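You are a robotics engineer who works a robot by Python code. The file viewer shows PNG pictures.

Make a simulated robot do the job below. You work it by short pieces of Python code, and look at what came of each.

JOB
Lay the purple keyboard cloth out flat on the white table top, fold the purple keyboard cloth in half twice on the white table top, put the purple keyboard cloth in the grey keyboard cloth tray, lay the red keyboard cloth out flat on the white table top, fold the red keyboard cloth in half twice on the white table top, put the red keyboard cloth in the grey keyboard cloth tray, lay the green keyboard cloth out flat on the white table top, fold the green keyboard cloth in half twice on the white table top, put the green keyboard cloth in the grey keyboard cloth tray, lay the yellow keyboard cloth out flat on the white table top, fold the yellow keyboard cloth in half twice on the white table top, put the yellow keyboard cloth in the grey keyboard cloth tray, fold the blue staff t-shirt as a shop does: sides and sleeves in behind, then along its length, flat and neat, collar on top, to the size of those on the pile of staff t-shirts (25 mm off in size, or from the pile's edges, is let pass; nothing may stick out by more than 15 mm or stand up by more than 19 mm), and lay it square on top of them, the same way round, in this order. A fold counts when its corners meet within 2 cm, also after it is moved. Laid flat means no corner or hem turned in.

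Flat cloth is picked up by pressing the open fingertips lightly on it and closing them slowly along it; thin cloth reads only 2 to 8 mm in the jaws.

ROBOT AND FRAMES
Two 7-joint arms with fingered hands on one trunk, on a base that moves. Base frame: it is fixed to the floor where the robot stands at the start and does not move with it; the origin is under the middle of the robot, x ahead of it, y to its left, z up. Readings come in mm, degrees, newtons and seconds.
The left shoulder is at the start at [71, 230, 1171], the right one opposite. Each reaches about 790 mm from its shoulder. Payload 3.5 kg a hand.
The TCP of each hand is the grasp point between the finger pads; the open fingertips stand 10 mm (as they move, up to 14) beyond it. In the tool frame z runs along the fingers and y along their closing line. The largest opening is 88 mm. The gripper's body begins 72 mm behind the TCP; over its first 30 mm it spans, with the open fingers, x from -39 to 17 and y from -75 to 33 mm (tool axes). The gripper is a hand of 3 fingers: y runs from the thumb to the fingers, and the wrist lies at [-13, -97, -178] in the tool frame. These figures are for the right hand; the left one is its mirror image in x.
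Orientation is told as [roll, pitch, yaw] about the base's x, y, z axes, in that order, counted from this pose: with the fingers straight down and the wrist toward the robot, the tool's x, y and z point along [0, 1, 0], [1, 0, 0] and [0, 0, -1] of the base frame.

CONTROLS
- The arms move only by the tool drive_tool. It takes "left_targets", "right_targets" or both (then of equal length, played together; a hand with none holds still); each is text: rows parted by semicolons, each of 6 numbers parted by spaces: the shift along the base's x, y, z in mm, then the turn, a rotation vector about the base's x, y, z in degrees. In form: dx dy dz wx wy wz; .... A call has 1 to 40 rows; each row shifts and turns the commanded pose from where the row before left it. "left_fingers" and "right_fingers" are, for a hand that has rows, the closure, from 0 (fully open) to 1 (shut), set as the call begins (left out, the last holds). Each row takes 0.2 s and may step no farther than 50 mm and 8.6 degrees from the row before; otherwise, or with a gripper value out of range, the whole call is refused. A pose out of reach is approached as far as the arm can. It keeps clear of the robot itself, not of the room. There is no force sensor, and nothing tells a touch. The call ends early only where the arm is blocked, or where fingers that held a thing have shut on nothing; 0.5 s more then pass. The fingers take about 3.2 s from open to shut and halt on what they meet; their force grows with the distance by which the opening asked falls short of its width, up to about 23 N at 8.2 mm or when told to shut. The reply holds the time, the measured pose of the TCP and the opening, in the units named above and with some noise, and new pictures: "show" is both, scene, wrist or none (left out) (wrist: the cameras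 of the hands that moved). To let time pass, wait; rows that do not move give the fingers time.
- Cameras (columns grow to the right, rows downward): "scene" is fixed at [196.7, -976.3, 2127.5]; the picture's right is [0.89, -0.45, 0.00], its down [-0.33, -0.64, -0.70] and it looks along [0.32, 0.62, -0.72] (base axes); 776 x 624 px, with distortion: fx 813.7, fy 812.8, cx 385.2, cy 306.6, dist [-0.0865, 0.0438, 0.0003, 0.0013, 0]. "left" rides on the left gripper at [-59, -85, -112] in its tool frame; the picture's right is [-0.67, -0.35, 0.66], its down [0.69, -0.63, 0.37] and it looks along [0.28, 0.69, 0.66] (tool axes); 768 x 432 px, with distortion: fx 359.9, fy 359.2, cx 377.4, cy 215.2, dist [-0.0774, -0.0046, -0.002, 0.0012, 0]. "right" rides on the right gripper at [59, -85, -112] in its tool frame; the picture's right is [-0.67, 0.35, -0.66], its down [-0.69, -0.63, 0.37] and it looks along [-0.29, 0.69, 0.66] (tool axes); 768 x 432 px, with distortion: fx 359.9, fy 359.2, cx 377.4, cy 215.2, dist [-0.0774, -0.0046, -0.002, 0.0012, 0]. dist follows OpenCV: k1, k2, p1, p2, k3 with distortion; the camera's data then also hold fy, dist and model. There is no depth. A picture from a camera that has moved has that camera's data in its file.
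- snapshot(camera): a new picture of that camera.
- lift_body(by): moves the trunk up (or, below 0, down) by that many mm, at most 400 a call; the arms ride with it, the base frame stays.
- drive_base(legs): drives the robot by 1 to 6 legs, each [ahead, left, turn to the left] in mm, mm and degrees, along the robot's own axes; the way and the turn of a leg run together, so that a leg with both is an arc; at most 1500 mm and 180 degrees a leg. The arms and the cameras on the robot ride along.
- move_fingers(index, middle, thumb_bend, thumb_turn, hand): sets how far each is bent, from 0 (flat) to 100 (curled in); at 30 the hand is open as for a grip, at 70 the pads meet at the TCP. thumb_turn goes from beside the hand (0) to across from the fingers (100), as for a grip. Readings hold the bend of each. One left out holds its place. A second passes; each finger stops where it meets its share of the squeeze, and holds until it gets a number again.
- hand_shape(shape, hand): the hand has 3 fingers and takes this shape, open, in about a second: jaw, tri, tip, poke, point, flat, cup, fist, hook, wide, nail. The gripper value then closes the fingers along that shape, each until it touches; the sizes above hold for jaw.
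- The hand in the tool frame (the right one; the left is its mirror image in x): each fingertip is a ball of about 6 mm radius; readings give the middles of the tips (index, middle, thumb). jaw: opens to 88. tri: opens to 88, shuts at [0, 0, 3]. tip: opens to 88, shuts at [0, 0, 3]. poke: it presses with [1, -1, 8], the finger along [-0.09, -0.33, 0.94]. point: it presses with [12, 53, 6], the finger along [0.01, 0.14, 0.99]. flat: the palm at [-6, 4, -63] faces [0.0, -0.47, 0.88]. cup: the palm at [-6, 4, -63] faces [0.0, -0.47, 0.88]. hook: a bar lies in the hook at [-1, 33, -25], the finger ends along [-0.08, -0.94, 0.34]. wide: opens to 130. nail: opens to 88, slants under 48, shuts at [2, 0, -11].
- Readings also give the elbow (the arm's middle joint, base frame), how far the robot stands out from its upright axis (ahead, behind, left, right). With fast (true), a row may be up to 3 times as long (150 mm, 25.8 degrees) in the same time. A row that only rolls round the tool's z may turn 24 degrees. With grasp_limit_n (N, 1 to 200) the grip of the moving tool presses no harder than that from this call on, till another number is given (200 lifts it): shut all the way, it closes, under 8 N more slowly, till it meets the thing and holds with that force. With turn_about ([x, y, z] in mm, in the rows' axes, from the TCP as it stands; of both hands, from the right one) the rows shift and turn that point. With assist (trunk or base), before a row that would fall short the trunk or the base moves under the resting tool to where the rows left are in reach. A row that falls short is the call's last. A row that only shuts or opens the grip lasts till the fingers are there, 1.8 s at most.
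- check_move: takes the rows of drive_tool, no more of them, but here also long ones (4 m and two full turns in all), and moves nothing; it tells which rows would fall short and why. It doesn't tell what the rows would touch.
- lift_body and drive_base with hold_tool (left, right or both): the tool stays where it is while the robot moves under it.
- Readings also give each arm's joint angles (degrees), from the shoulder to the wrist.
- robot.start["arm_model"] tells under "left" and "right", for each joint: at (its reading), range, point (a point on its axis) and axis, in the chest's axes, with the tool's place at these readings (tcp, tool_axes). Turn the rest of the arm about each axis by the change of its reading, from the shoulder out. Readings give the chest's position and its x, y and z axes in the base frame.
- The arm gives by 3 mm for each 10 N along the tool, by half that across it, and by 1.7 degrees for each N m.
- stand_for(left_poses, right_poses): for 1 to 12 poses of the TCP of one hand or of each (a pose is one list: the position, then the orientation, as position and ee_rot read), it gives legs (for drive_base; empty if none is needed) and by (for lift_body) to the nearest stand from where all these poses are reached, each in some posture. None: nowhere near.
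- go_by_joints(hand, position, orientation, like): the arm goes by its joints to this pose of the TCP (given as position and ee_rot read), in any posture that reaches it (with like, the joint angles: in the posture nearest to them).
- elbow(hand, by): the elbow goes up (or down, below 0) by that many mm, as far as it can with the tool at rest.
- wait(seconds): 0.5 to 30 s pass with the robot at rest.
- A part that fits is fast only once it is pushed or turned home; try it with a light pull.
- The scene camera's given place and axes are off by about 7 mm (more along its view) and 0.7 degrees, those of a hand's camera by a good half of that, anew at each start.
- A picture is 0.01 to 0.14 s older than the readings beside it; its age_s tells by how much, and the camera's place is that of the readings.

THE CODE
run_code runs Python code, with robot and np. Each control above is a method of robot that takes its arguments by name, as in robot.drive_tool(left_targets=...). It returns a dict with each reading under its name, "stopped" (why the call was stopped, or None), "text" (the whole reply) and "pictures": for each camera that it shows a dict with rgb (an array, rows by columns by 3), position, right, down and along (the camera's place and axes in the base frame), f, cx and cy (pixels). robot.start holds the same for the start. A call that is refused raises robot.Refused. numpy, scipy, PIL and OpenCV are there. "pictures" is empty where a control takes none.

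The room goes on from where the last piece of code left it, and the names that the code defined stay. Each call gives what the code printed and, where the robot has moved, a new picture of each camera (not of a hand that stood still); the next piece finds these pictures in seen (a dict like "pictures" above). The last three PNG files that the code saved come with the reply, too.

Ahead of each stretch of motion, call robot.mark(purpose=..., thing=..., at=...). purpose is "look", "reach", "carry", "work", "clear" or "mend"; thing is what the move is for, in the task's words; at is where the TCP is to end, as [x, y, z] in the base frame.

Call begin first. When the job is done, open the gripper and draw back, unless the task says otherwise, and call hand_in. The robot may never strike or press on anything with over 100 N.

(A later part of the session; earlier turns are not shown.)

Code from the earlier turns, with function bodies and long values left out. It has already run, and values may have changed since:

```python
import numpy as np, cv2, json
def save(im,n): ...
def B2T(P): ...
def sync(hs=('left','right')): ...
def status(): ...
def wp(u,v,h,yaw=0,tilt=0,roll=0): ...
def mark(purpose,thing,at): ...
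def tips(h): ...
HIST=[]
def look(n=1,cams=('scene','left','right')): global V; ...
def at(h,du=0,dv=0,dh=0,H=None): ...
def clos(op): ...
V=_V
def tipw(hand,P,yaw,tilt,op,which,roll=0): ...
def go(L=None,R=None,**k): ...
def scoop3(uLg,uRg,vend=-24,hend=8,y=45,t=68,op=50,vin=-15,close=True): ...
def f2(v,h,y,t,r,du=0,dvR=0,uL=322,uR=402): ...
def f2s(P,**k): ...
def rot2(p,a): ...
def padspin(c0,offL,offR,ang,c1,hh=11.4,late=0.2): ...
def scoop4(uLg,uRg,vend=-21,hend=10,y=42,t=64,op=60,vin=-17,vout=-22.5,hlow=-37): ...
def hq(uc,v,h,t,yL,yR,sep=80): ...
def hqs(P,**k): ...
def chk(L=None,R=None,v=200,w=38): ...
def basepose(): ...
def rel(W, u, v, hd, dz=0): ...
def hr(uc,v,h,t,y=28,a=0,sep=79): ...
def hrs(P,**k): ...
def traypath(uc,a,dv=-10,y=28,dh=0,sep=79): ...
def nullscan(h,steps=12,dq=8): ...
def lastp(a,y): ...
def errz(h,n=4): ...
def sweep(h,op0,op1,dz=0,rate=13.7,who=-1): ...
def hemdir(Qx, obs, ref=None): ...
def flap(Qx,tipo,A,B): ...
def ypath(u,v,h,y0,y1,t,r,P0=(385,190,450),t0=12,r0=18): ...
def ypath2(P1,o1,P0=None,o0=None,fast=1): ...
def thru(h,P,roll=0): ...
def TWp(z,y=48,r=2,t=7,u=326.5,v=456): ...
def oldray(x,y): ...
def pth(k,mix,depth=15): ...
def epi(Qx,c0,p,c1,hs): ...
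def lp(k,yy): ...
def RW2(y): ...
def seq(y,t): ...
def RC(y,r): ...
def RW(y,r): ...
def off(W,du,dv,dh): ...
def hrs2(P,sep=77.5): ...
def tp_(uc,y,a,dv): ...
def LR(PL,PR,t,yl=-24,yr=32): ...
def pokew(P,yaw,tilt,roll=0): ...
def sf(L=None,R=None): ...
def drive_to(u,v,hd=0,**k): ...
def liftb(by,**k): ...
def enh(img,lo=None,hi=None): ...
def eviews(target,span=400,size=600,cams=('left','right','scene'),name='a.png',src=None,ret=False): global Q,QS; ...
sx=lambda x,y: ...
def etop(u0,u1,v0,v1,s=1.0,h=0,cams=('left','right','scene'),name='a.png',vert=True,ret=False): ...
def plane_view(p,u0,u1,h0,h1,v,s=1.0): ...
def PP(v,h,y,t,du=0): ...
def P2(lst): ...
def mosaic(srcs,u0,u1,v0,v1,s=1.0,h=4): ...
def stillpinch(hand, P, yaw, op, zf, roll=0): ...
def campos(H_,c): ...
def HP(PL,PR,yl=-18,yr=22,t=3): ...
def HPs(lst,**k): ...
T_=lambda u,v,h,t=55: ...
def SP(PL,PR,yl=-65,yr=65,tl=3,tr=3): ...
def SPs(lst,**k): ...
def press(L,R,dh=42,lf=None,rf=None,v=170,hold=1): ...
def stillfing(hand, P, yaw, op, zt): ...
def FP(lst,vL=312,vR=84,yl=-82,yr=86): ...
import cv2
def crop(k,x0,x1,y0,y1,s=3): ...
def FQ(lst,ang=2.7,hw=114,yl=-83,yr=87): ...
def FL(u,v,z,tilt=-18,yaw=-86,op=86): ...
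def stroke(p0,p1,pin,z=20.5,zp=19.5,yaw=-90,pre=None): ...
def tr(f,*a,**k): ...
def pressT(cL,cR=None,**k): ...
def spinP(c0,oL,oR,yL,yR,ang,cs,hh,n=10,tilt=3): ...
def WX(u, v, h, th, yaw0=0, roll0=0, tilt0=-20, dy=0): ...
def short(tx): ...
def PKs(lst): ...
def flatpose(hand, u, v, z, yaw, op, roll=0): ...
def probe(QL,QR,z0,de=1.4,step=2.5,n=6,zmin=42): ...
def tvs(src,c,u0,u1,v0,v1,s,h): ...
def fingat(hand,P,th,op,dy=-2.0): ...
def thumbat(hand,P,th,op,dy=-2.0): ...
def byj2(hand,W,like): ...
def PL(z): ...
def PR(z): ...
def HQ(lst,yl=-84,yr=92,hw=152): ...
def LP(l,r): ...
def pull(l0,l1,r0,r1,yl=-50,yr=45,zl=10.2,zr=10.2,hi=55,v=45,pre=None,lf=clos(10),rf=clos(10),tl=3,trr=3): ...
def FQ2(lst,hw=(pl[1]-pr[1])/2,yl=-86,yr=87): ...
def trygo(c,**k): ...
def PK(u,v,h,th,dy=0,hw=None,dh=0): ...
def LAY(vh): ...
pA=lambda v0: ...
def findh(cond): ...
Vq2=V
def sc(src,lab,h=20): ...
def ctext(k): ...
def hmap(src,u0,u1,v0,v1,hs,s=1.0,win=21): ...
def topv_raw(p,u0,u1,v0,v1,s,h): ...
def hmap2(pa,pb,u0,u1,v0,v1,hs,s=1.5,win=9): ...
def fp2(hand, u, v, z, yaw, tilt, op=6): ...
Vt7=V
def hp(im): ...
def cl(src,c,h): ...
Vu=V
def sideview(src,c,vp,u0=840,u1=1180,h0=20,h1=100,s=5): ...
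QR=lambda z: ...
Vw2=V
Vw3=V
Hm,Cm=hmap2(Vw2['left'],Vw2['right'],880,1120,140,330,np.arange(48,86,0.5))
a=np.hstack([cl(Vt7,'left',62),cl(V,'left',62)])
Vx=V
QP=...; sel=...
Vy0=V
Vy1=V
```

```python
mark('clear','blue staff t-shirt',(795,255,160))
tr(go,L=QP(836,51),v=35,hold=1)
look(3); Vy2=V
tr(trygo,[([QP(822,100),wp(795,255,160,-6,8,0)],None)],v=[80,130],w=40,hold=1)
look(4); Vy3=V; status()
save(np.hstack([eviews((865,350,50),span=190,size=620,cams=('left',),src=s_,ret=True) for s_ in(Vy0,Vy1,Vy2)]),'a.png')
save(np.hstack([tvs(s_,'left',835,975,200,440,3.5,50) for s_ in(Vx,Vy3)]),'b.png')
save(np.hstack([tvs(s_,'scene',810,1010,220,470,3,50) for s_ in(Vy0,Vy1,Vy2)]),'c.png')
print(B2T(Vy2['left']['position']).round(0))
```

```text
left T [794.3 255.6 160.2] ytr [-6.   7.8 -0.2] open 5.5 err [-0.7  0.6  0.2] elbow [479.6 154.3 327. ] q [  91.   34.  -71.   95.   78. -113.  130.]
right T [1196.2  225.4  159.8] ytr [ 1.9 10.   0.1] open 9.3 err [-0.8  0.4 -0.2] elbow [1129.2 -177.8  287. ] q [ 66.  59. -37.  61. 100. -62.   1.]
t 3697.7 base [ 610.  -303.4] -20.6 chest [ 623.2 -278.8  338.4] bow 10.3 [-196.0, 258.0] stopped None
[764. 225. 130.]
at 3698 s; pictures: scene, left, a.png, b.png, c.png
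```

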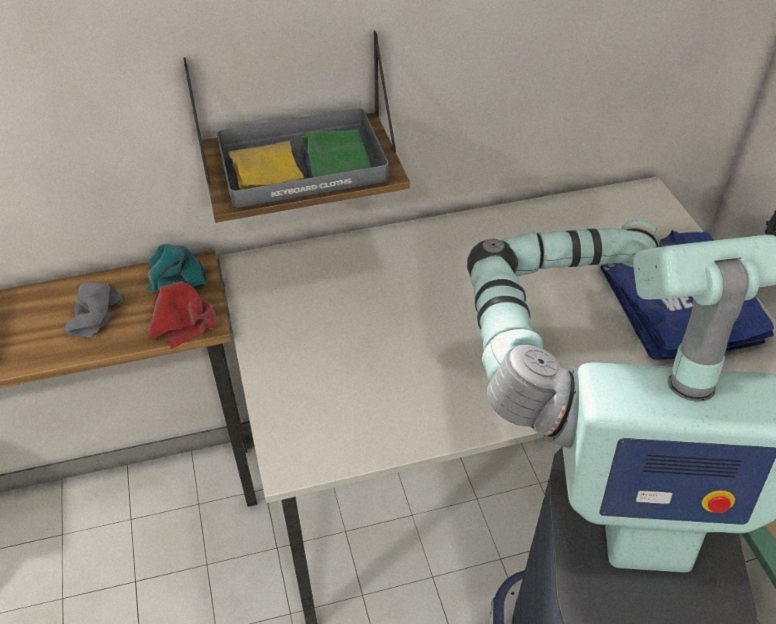

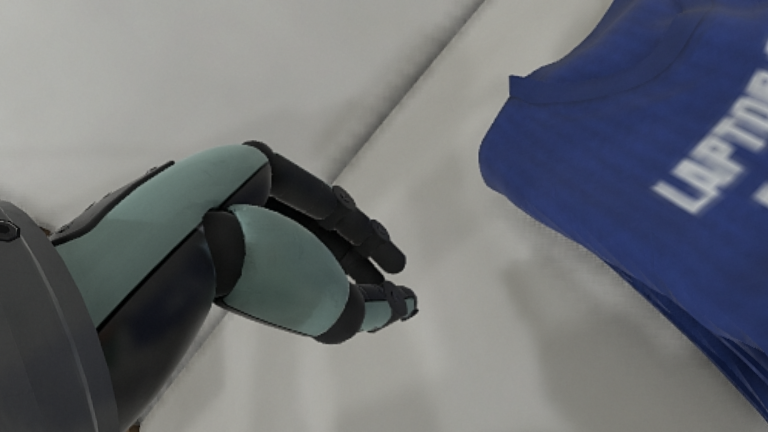

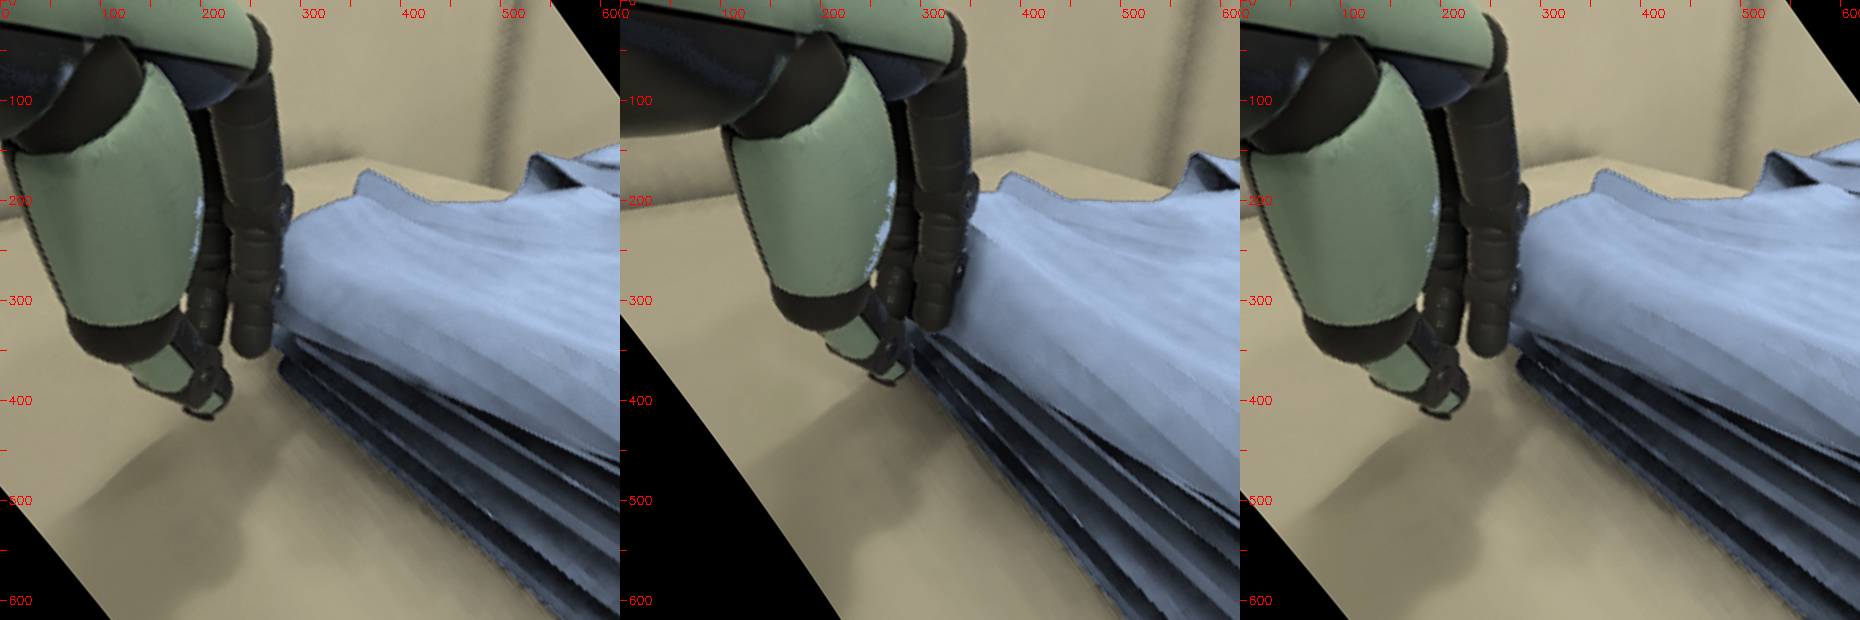

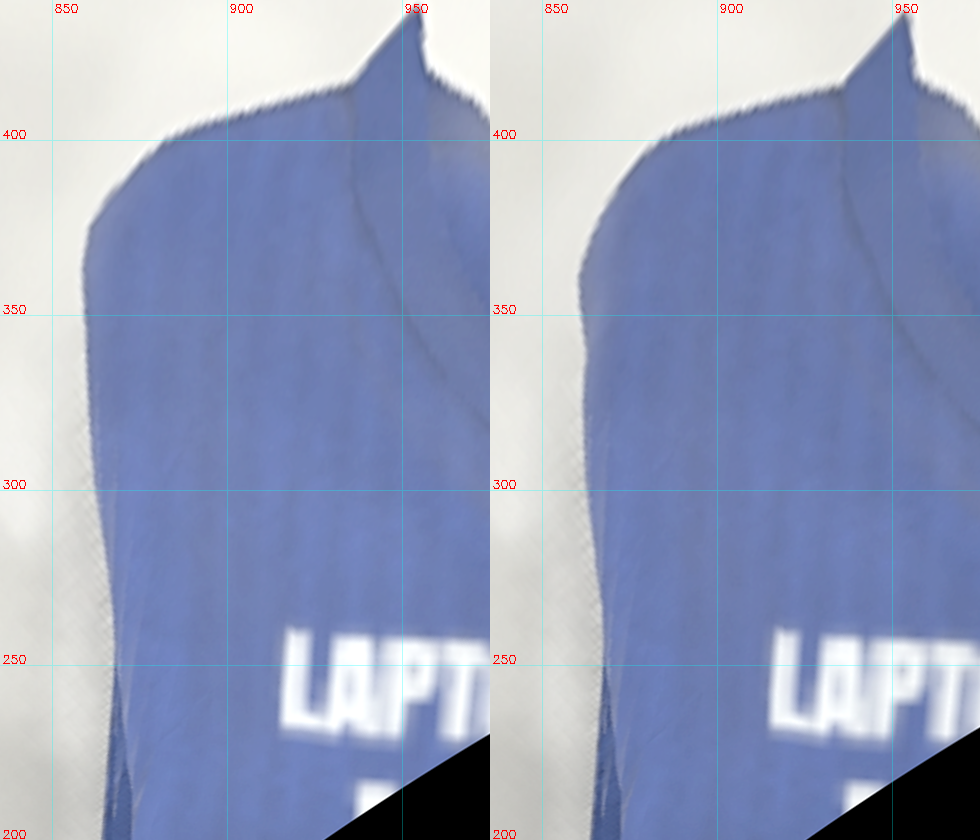

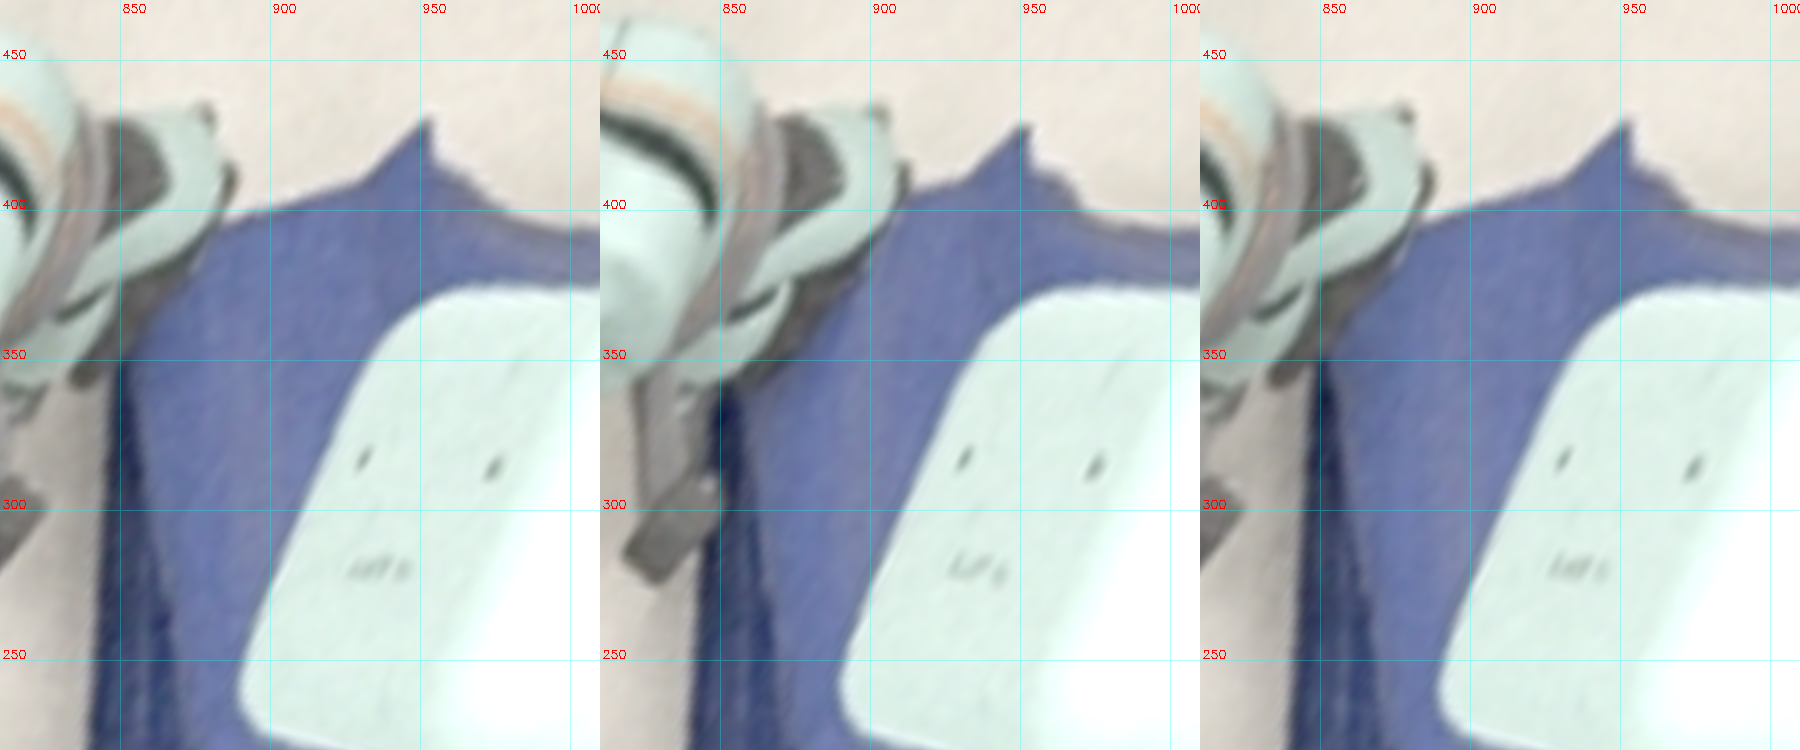

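```python
mark('work','blue staff t-shirt',(1118,212,60))
QR=lambda z,u=1108: flatpose('right',u,212,z,-2,62)
ok,n,tx=chk(None,[QR(125,1120),QR(92),QR(56),QR(56,1120)],120); print(ok,'' if ok else short(tx)); assert ok
go(R=[QR(130,1130),QR(94)],rf=clos(62),v=100,hold=4)
status()
z=probe(None,lambda z:QR(z,1110),59,de=0.6,step=2.0,n=3,zmin=54); print(z)
tr(go,R=at('right',10,0,0),v=14,hold=1); print(errz('right'),tips('right').round(1))
look(2); Vz0=V
mark('clear','blue staff t-shirt',(1150,20,90))
tr(trygo,[(None,[at('right',0,0,45),wp(1135,110,135,10,25,0),wp(1152,20,90,y,53,0)]) for y in(18,14,22)],v=[70,150,120],w=40,hold=1)
status(); look(4); Vz1=V; print(B2T(V['right']['position']).round(1))
save(np.vstack([sideview(Vw3,'right',200,h0=30,h1=100),sideview(V,'right',200,h0=30,h1=100),sideview(V,'right',95,h0=20,h1=100),sideview(V,'right',290,h0=30,h1=100)]),'a.png')
save(np.hstack([tvs(s_,'scene',810,1190,20,470,1.6,50) for s_ in(Vy3,Vz0,Vz1)]),'b.png')
```

```text
True 
left T [794.6 255.8 160.2] ytr [-6.1  7.8 -0.1] open 5.5 err [-0.4  0.8  0.2] elbow [479.6 154.3 327. ] q [  91.   33.  -71.   94.   78. -113.  130.]
right T [1107.8  211.9   96.6] ytr [-1.9  1.4  0.2] open 63.6 err [-0.2 -0.1  0.2] elbow [1126.7 -180.4  269. ] q [ 63.  58. -46.  78.  85. -64.  29.]
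t 3700.0 base [ 610.  -303.4] -20.6 chest [ 623.1 -278.8  338.4] bow 10.3 [-196.0, 258.0] stopped None
base [-0.4]
[57.] [0.4] [np.float64(56.26038071491928)]
[55.] [1.2] [np.float64(55.06038071491935)]
[55.]
[-1.6 -0.1  0.9] [[1114.5  249.3   56.3]
 [1129.   249.    56.4]
 [1116.8  174.1   55.1]]
left T [794.5 255.7 160.3] ytr [-6.1  7.8 -0.1] open 5.5 err [-0.5  0.7  0.3] elbow [479.6 154.3 326. ] q [  91.   34.  -71.   94.   78. -113.  130.]
right T [1151.7   19.5   89.7] ytr [18.1 53.1 -0.1] open 64.1 err [-0.3 -0.5 -0.3] elbow [1061.4 -405.6  119. ] q [  2.  44.  16.  92. 146. -57. -69.]
t 3709.0 base [ 610.  -303.4] -20.6 chest [ 623.2 -279.8  337.3] bow 10.3 [-196.0, 258.0] stopped None
[1140.6 -134.9   91.3]
at 3709 s; pictures: scene, right, a.png, b.png
```

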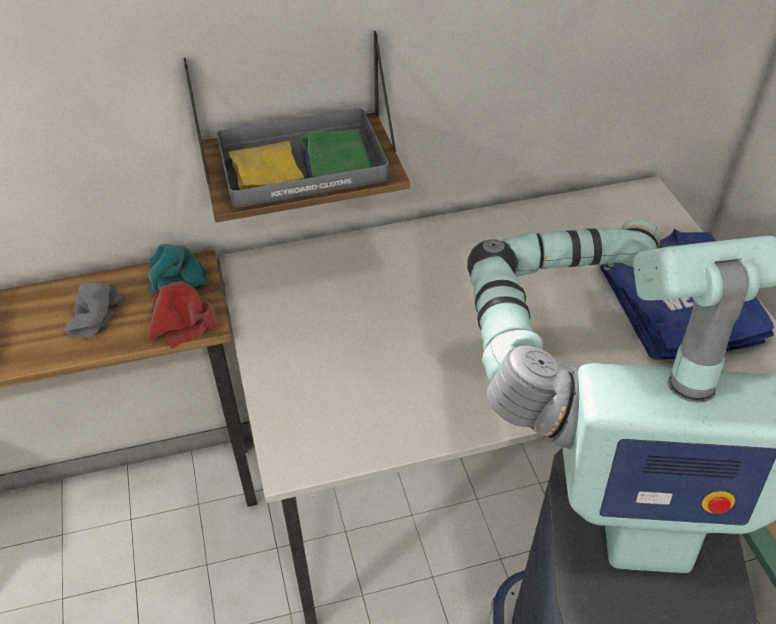

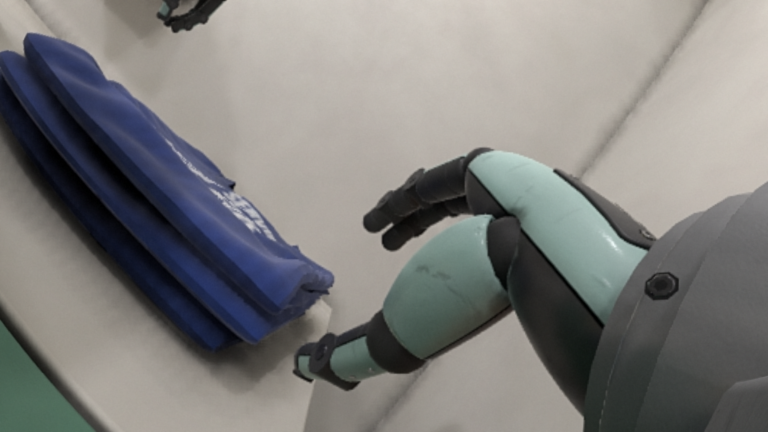

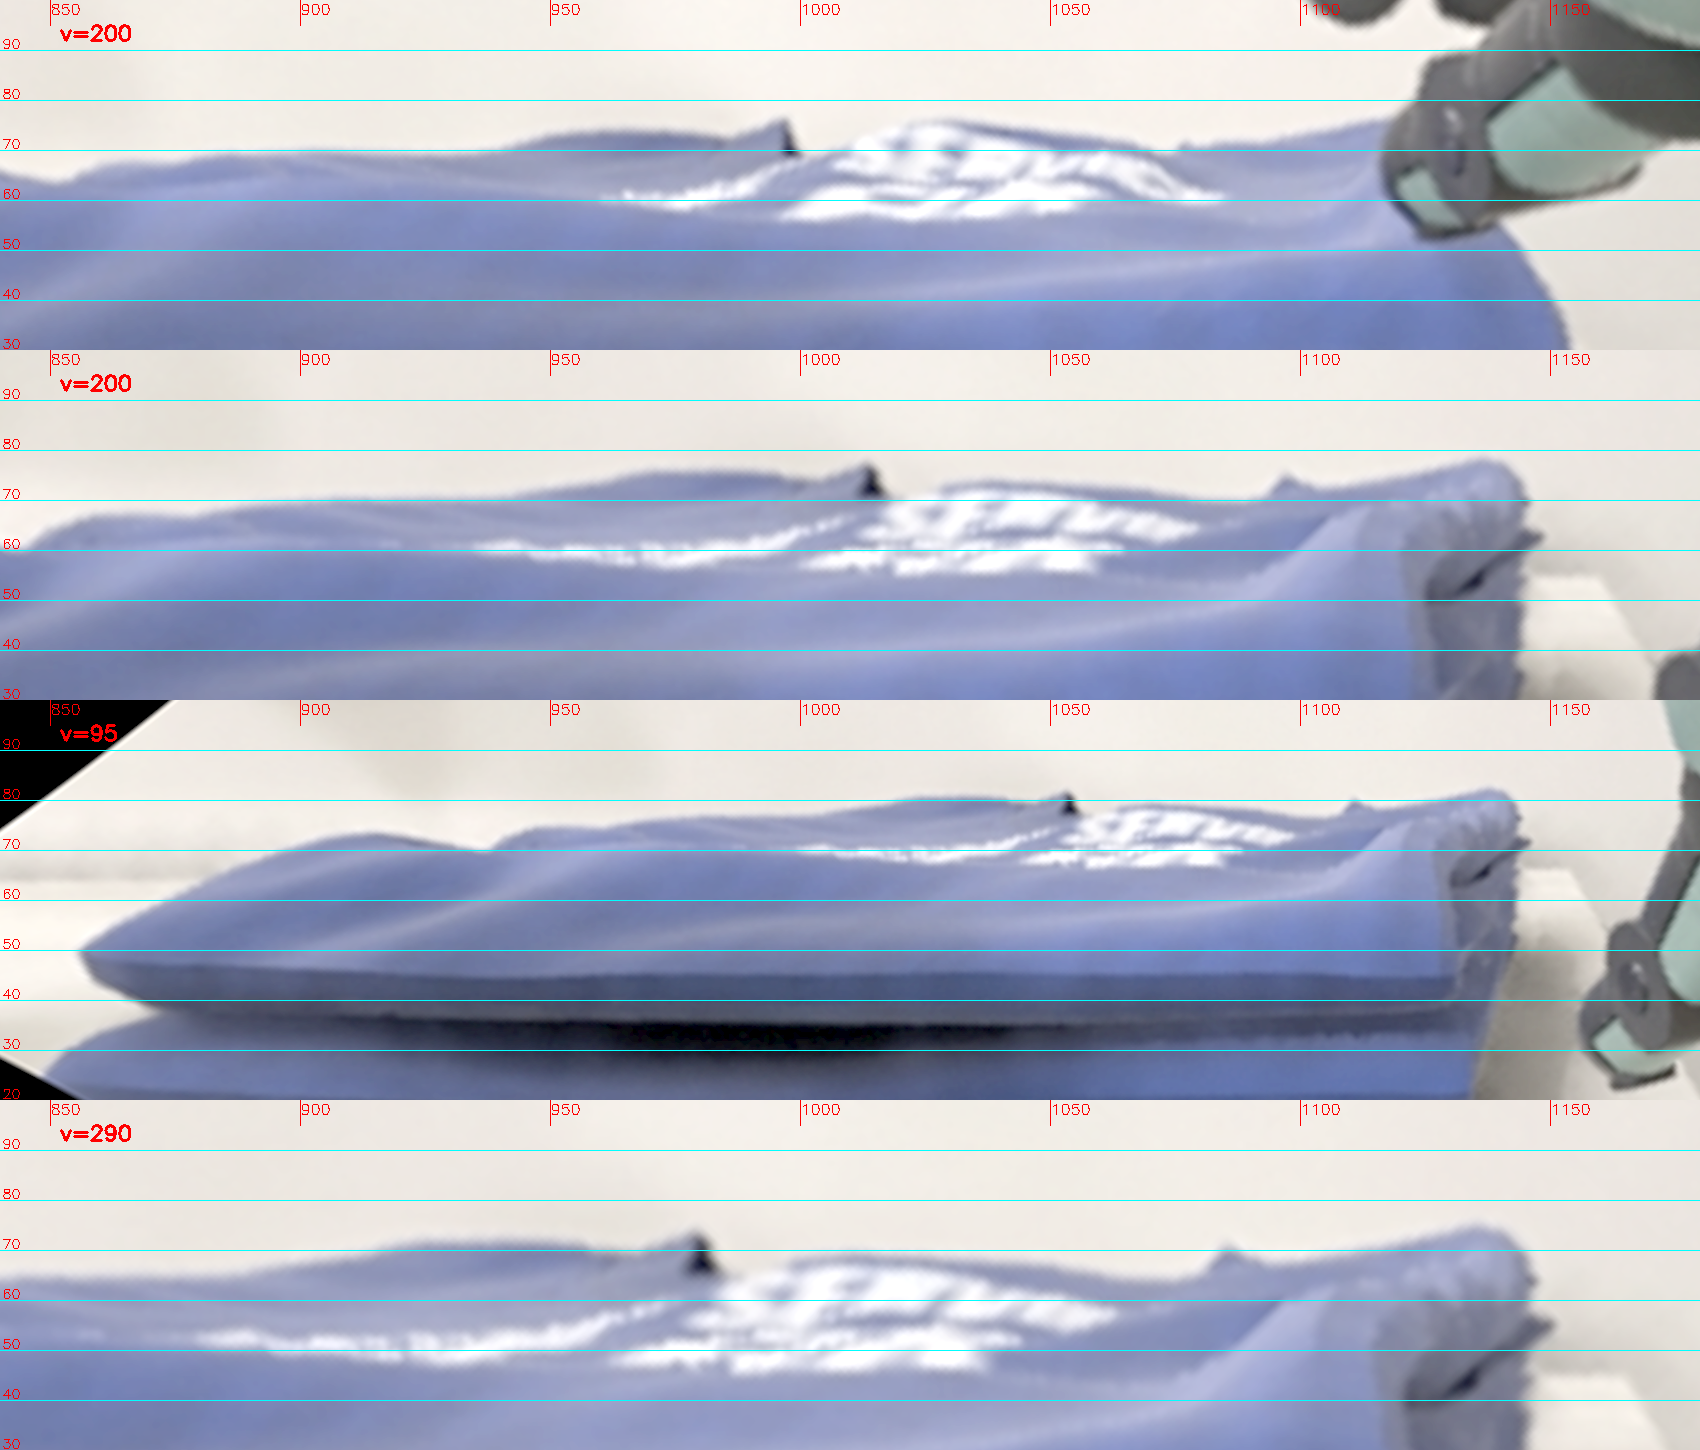

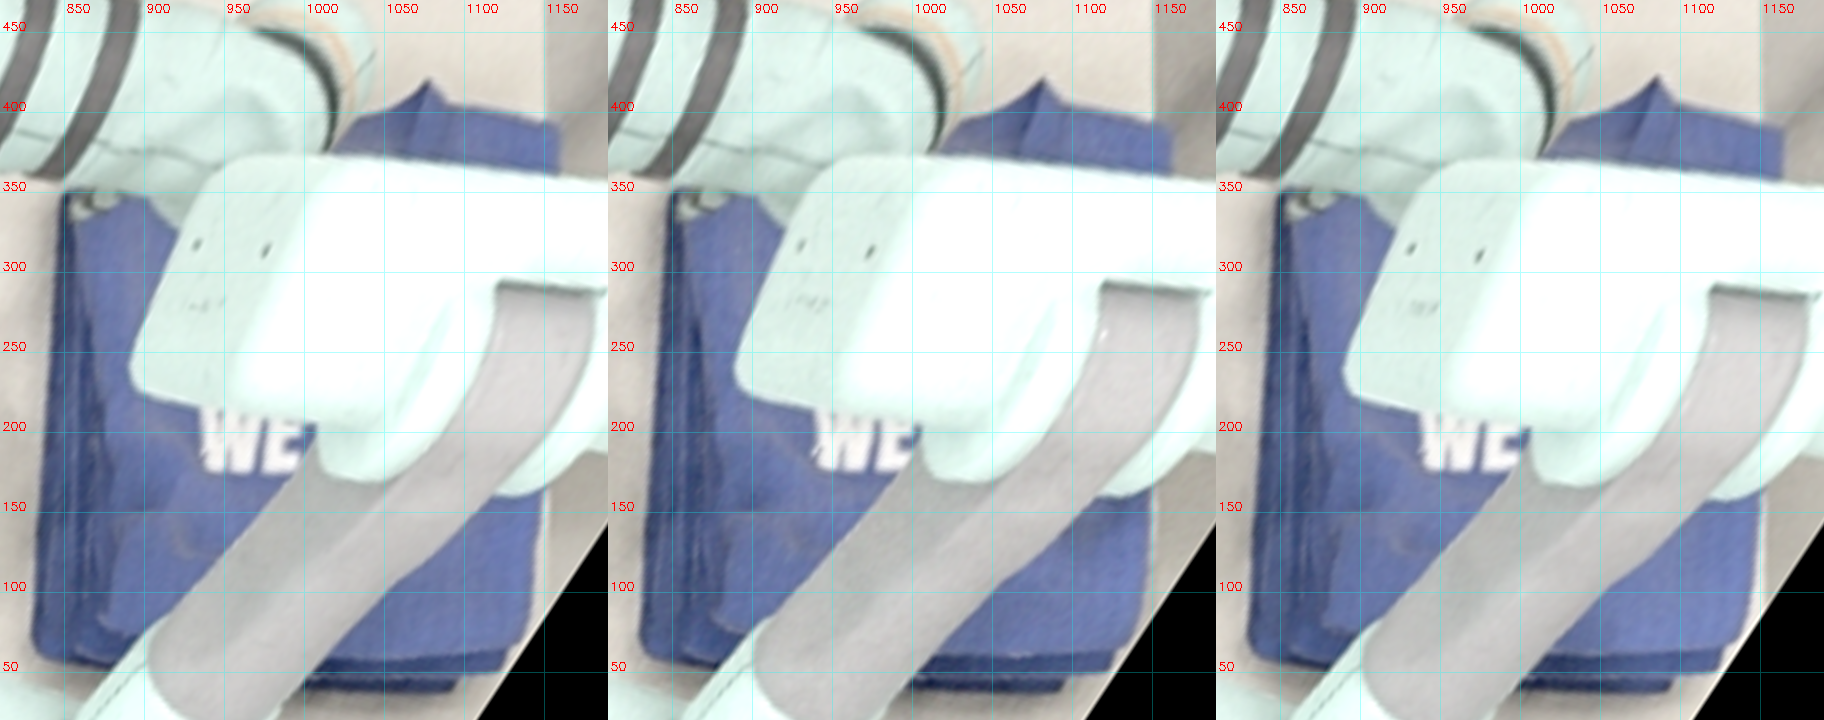

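```python
mark('clear','blue staff t-shirt',(1140,40,230))
tr(trygo,[([wp(u,v,235,-35,12,0)],[wp(1140,40,230,25,20,0)]) for u,v in((740,110),(760,130))],lf=0.0,rf=0.0,v=110,w=35,hold=6)
status(); look(5); Vend=V
for c in('left','right'): print(B2T(V[c]['position']).round(0))
save(np.hstack([tvs(V,c,810,1190,20,460,1.6,60) for c in('left','right','scene')]),'a.png')
g=lambda s_: cv2.resize(s_['scene']['rgb'][95:225,195:415],None,fx=4,fy=4,interpolation=cv2.INTER_CUBIC)
save(np.hstack([g(HIST[700]),g(V)]),'b.png')
g=lambda s_: cv2.resize(s_['scene']['rgb'],None,fx=1.1,fy=1.1)
save(np.hstack([cv2.resize(robot.start['pictures']['scene']['rgb'],None,fx=1.1,fy=1.1),g(V)]),'c.png')
```

```text
left T [739.8 110.9 235.8] ytr [-34.9  12.    0.1] open 87.9 err [-0.2  0.9  0.8] elbow [407.9 159.8 374. ] q [  95.   49.  -65.  136.   88. -115.  128.]
right T [1139.6   40.4  229.7] ytr [24.9 19.8  0. ] open 82.0 err [-0.4  0.4 -0.3] elbow [1159.2 -374.9  339. ] q [ 19.  91.  -2. 100. 141. -56. -27.]
t 3712.0 base [ 610.  -303.4] -20.6 chest [ 623.1 -279.7  337.2] bow 10.3 [-196.0, 258.0] stopped None
[727. -15. 330.]
[1137.  -93.  309.]
at 3714 s; pictures: scene, right, left, a.png, b.png, c.png
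```

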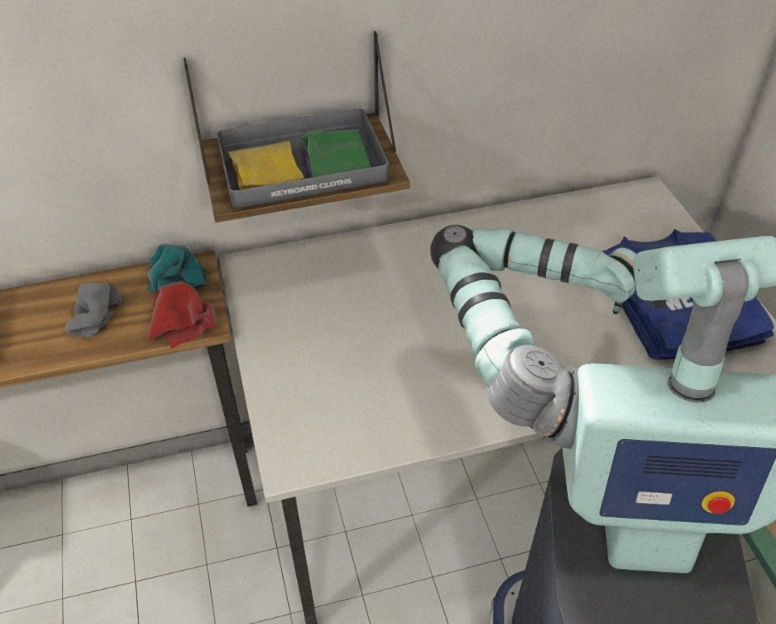

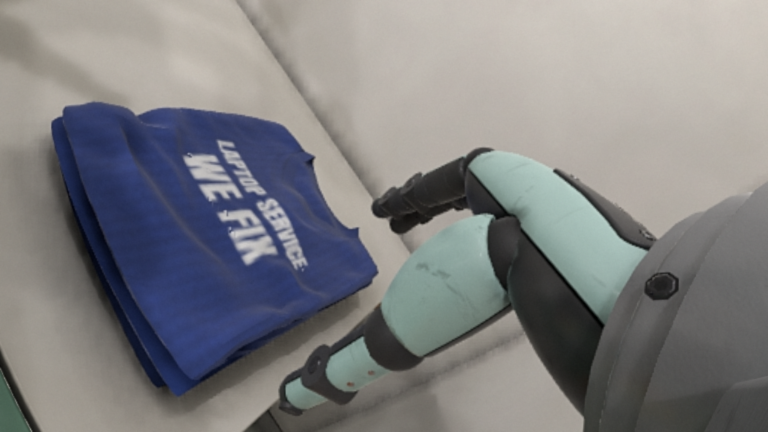

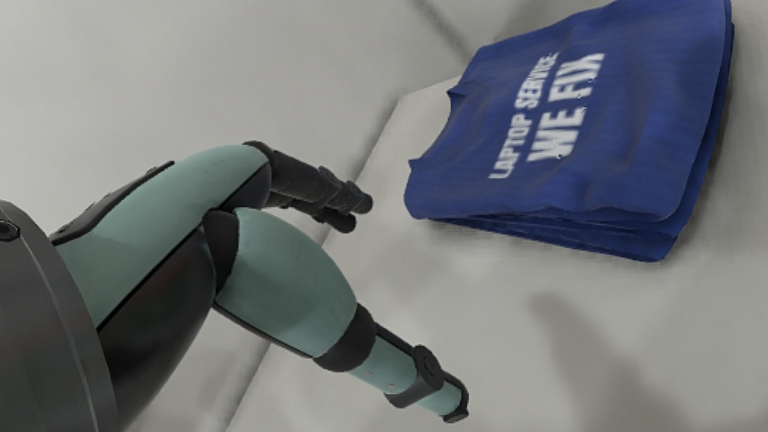

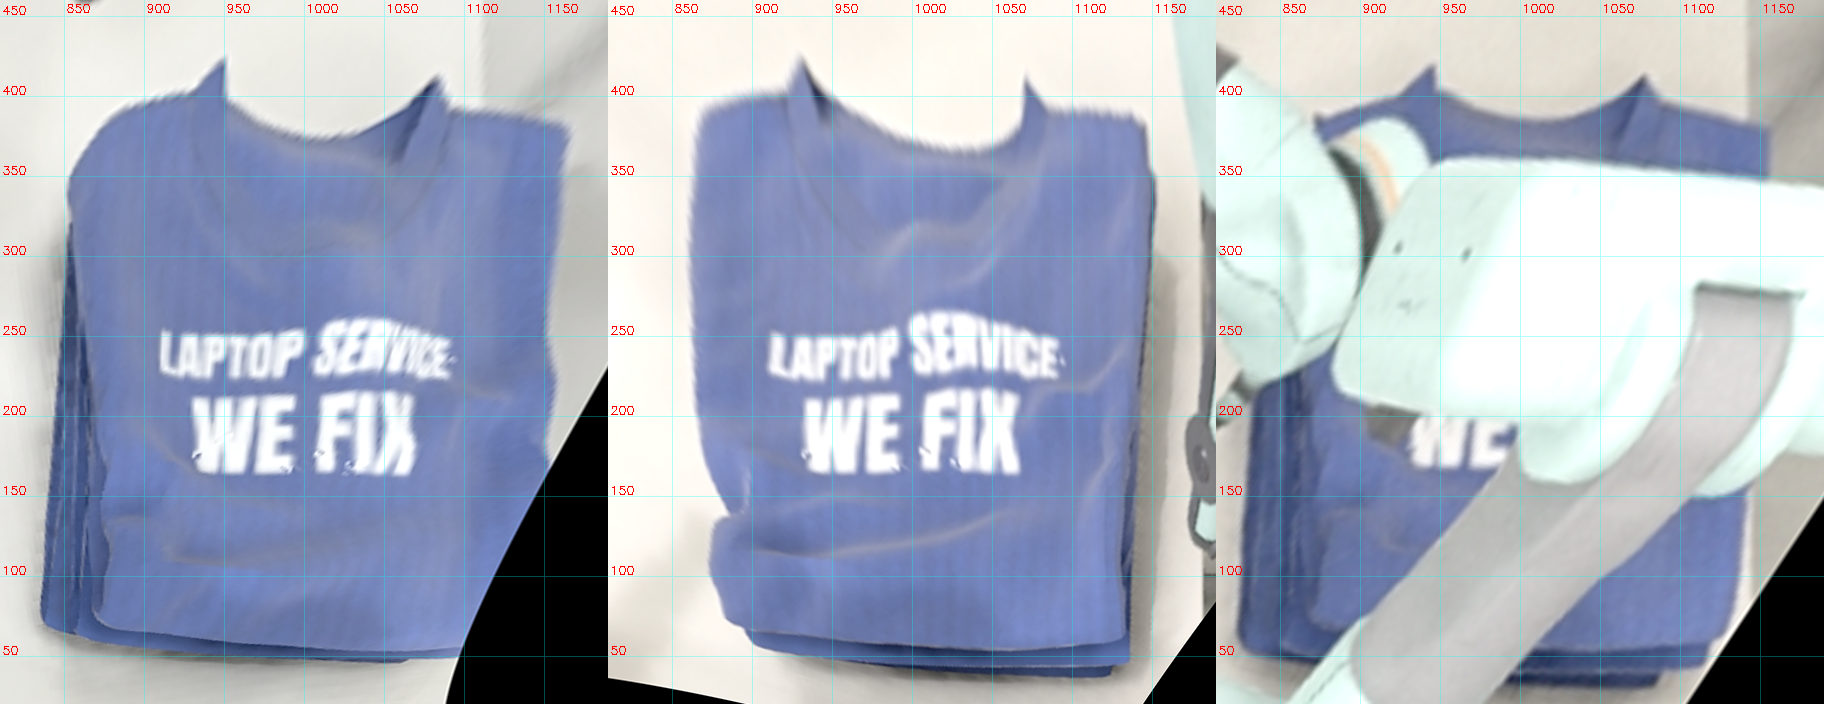

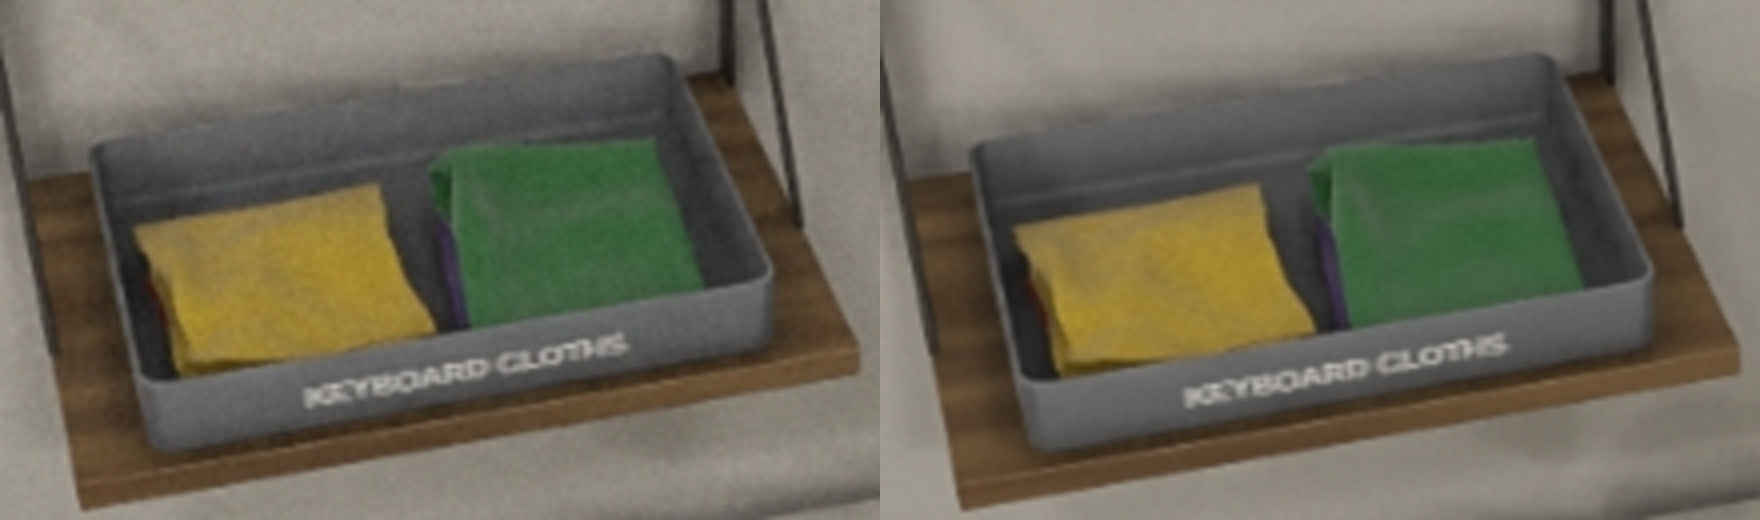

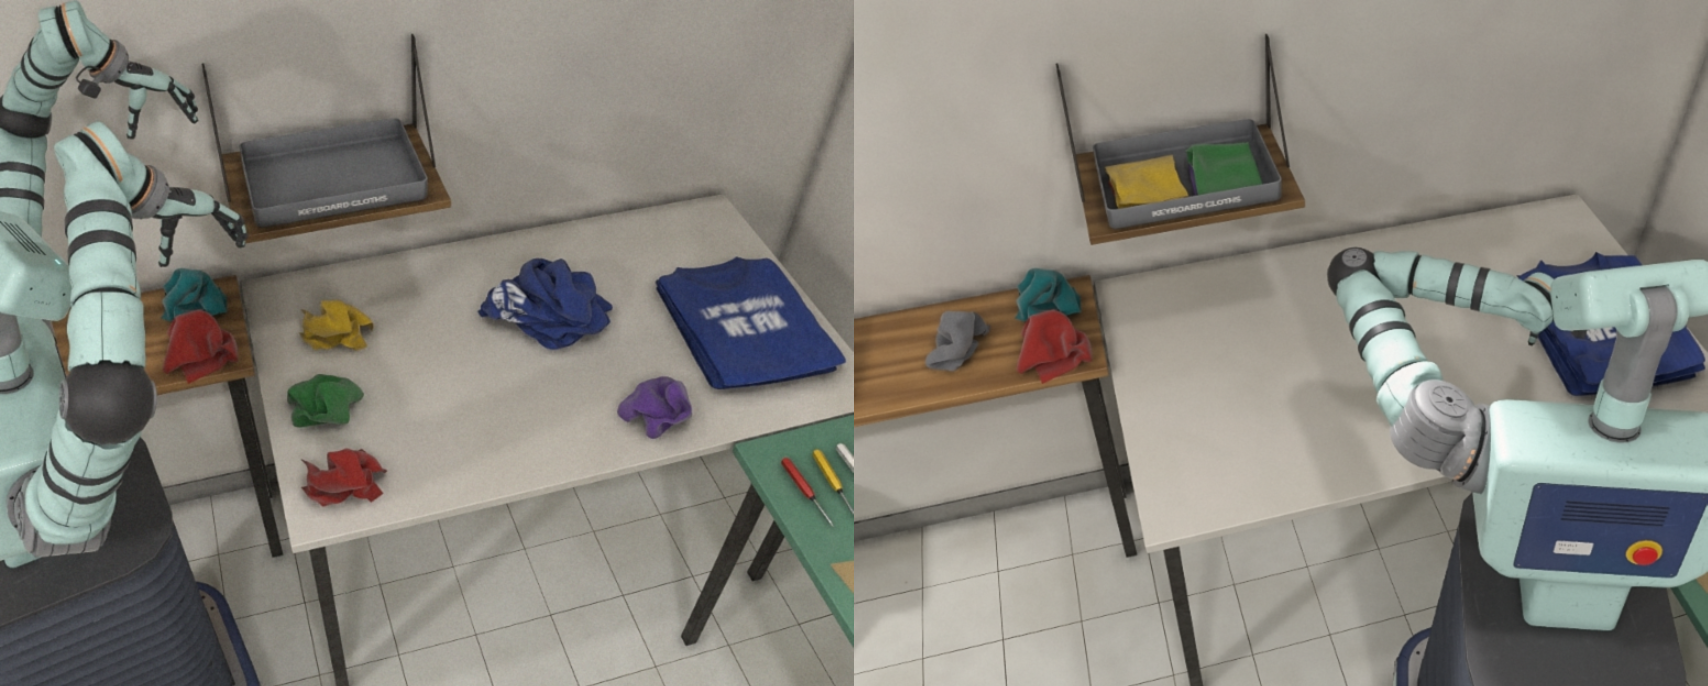

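Request:
hand_in()

```text
Handed in.
```

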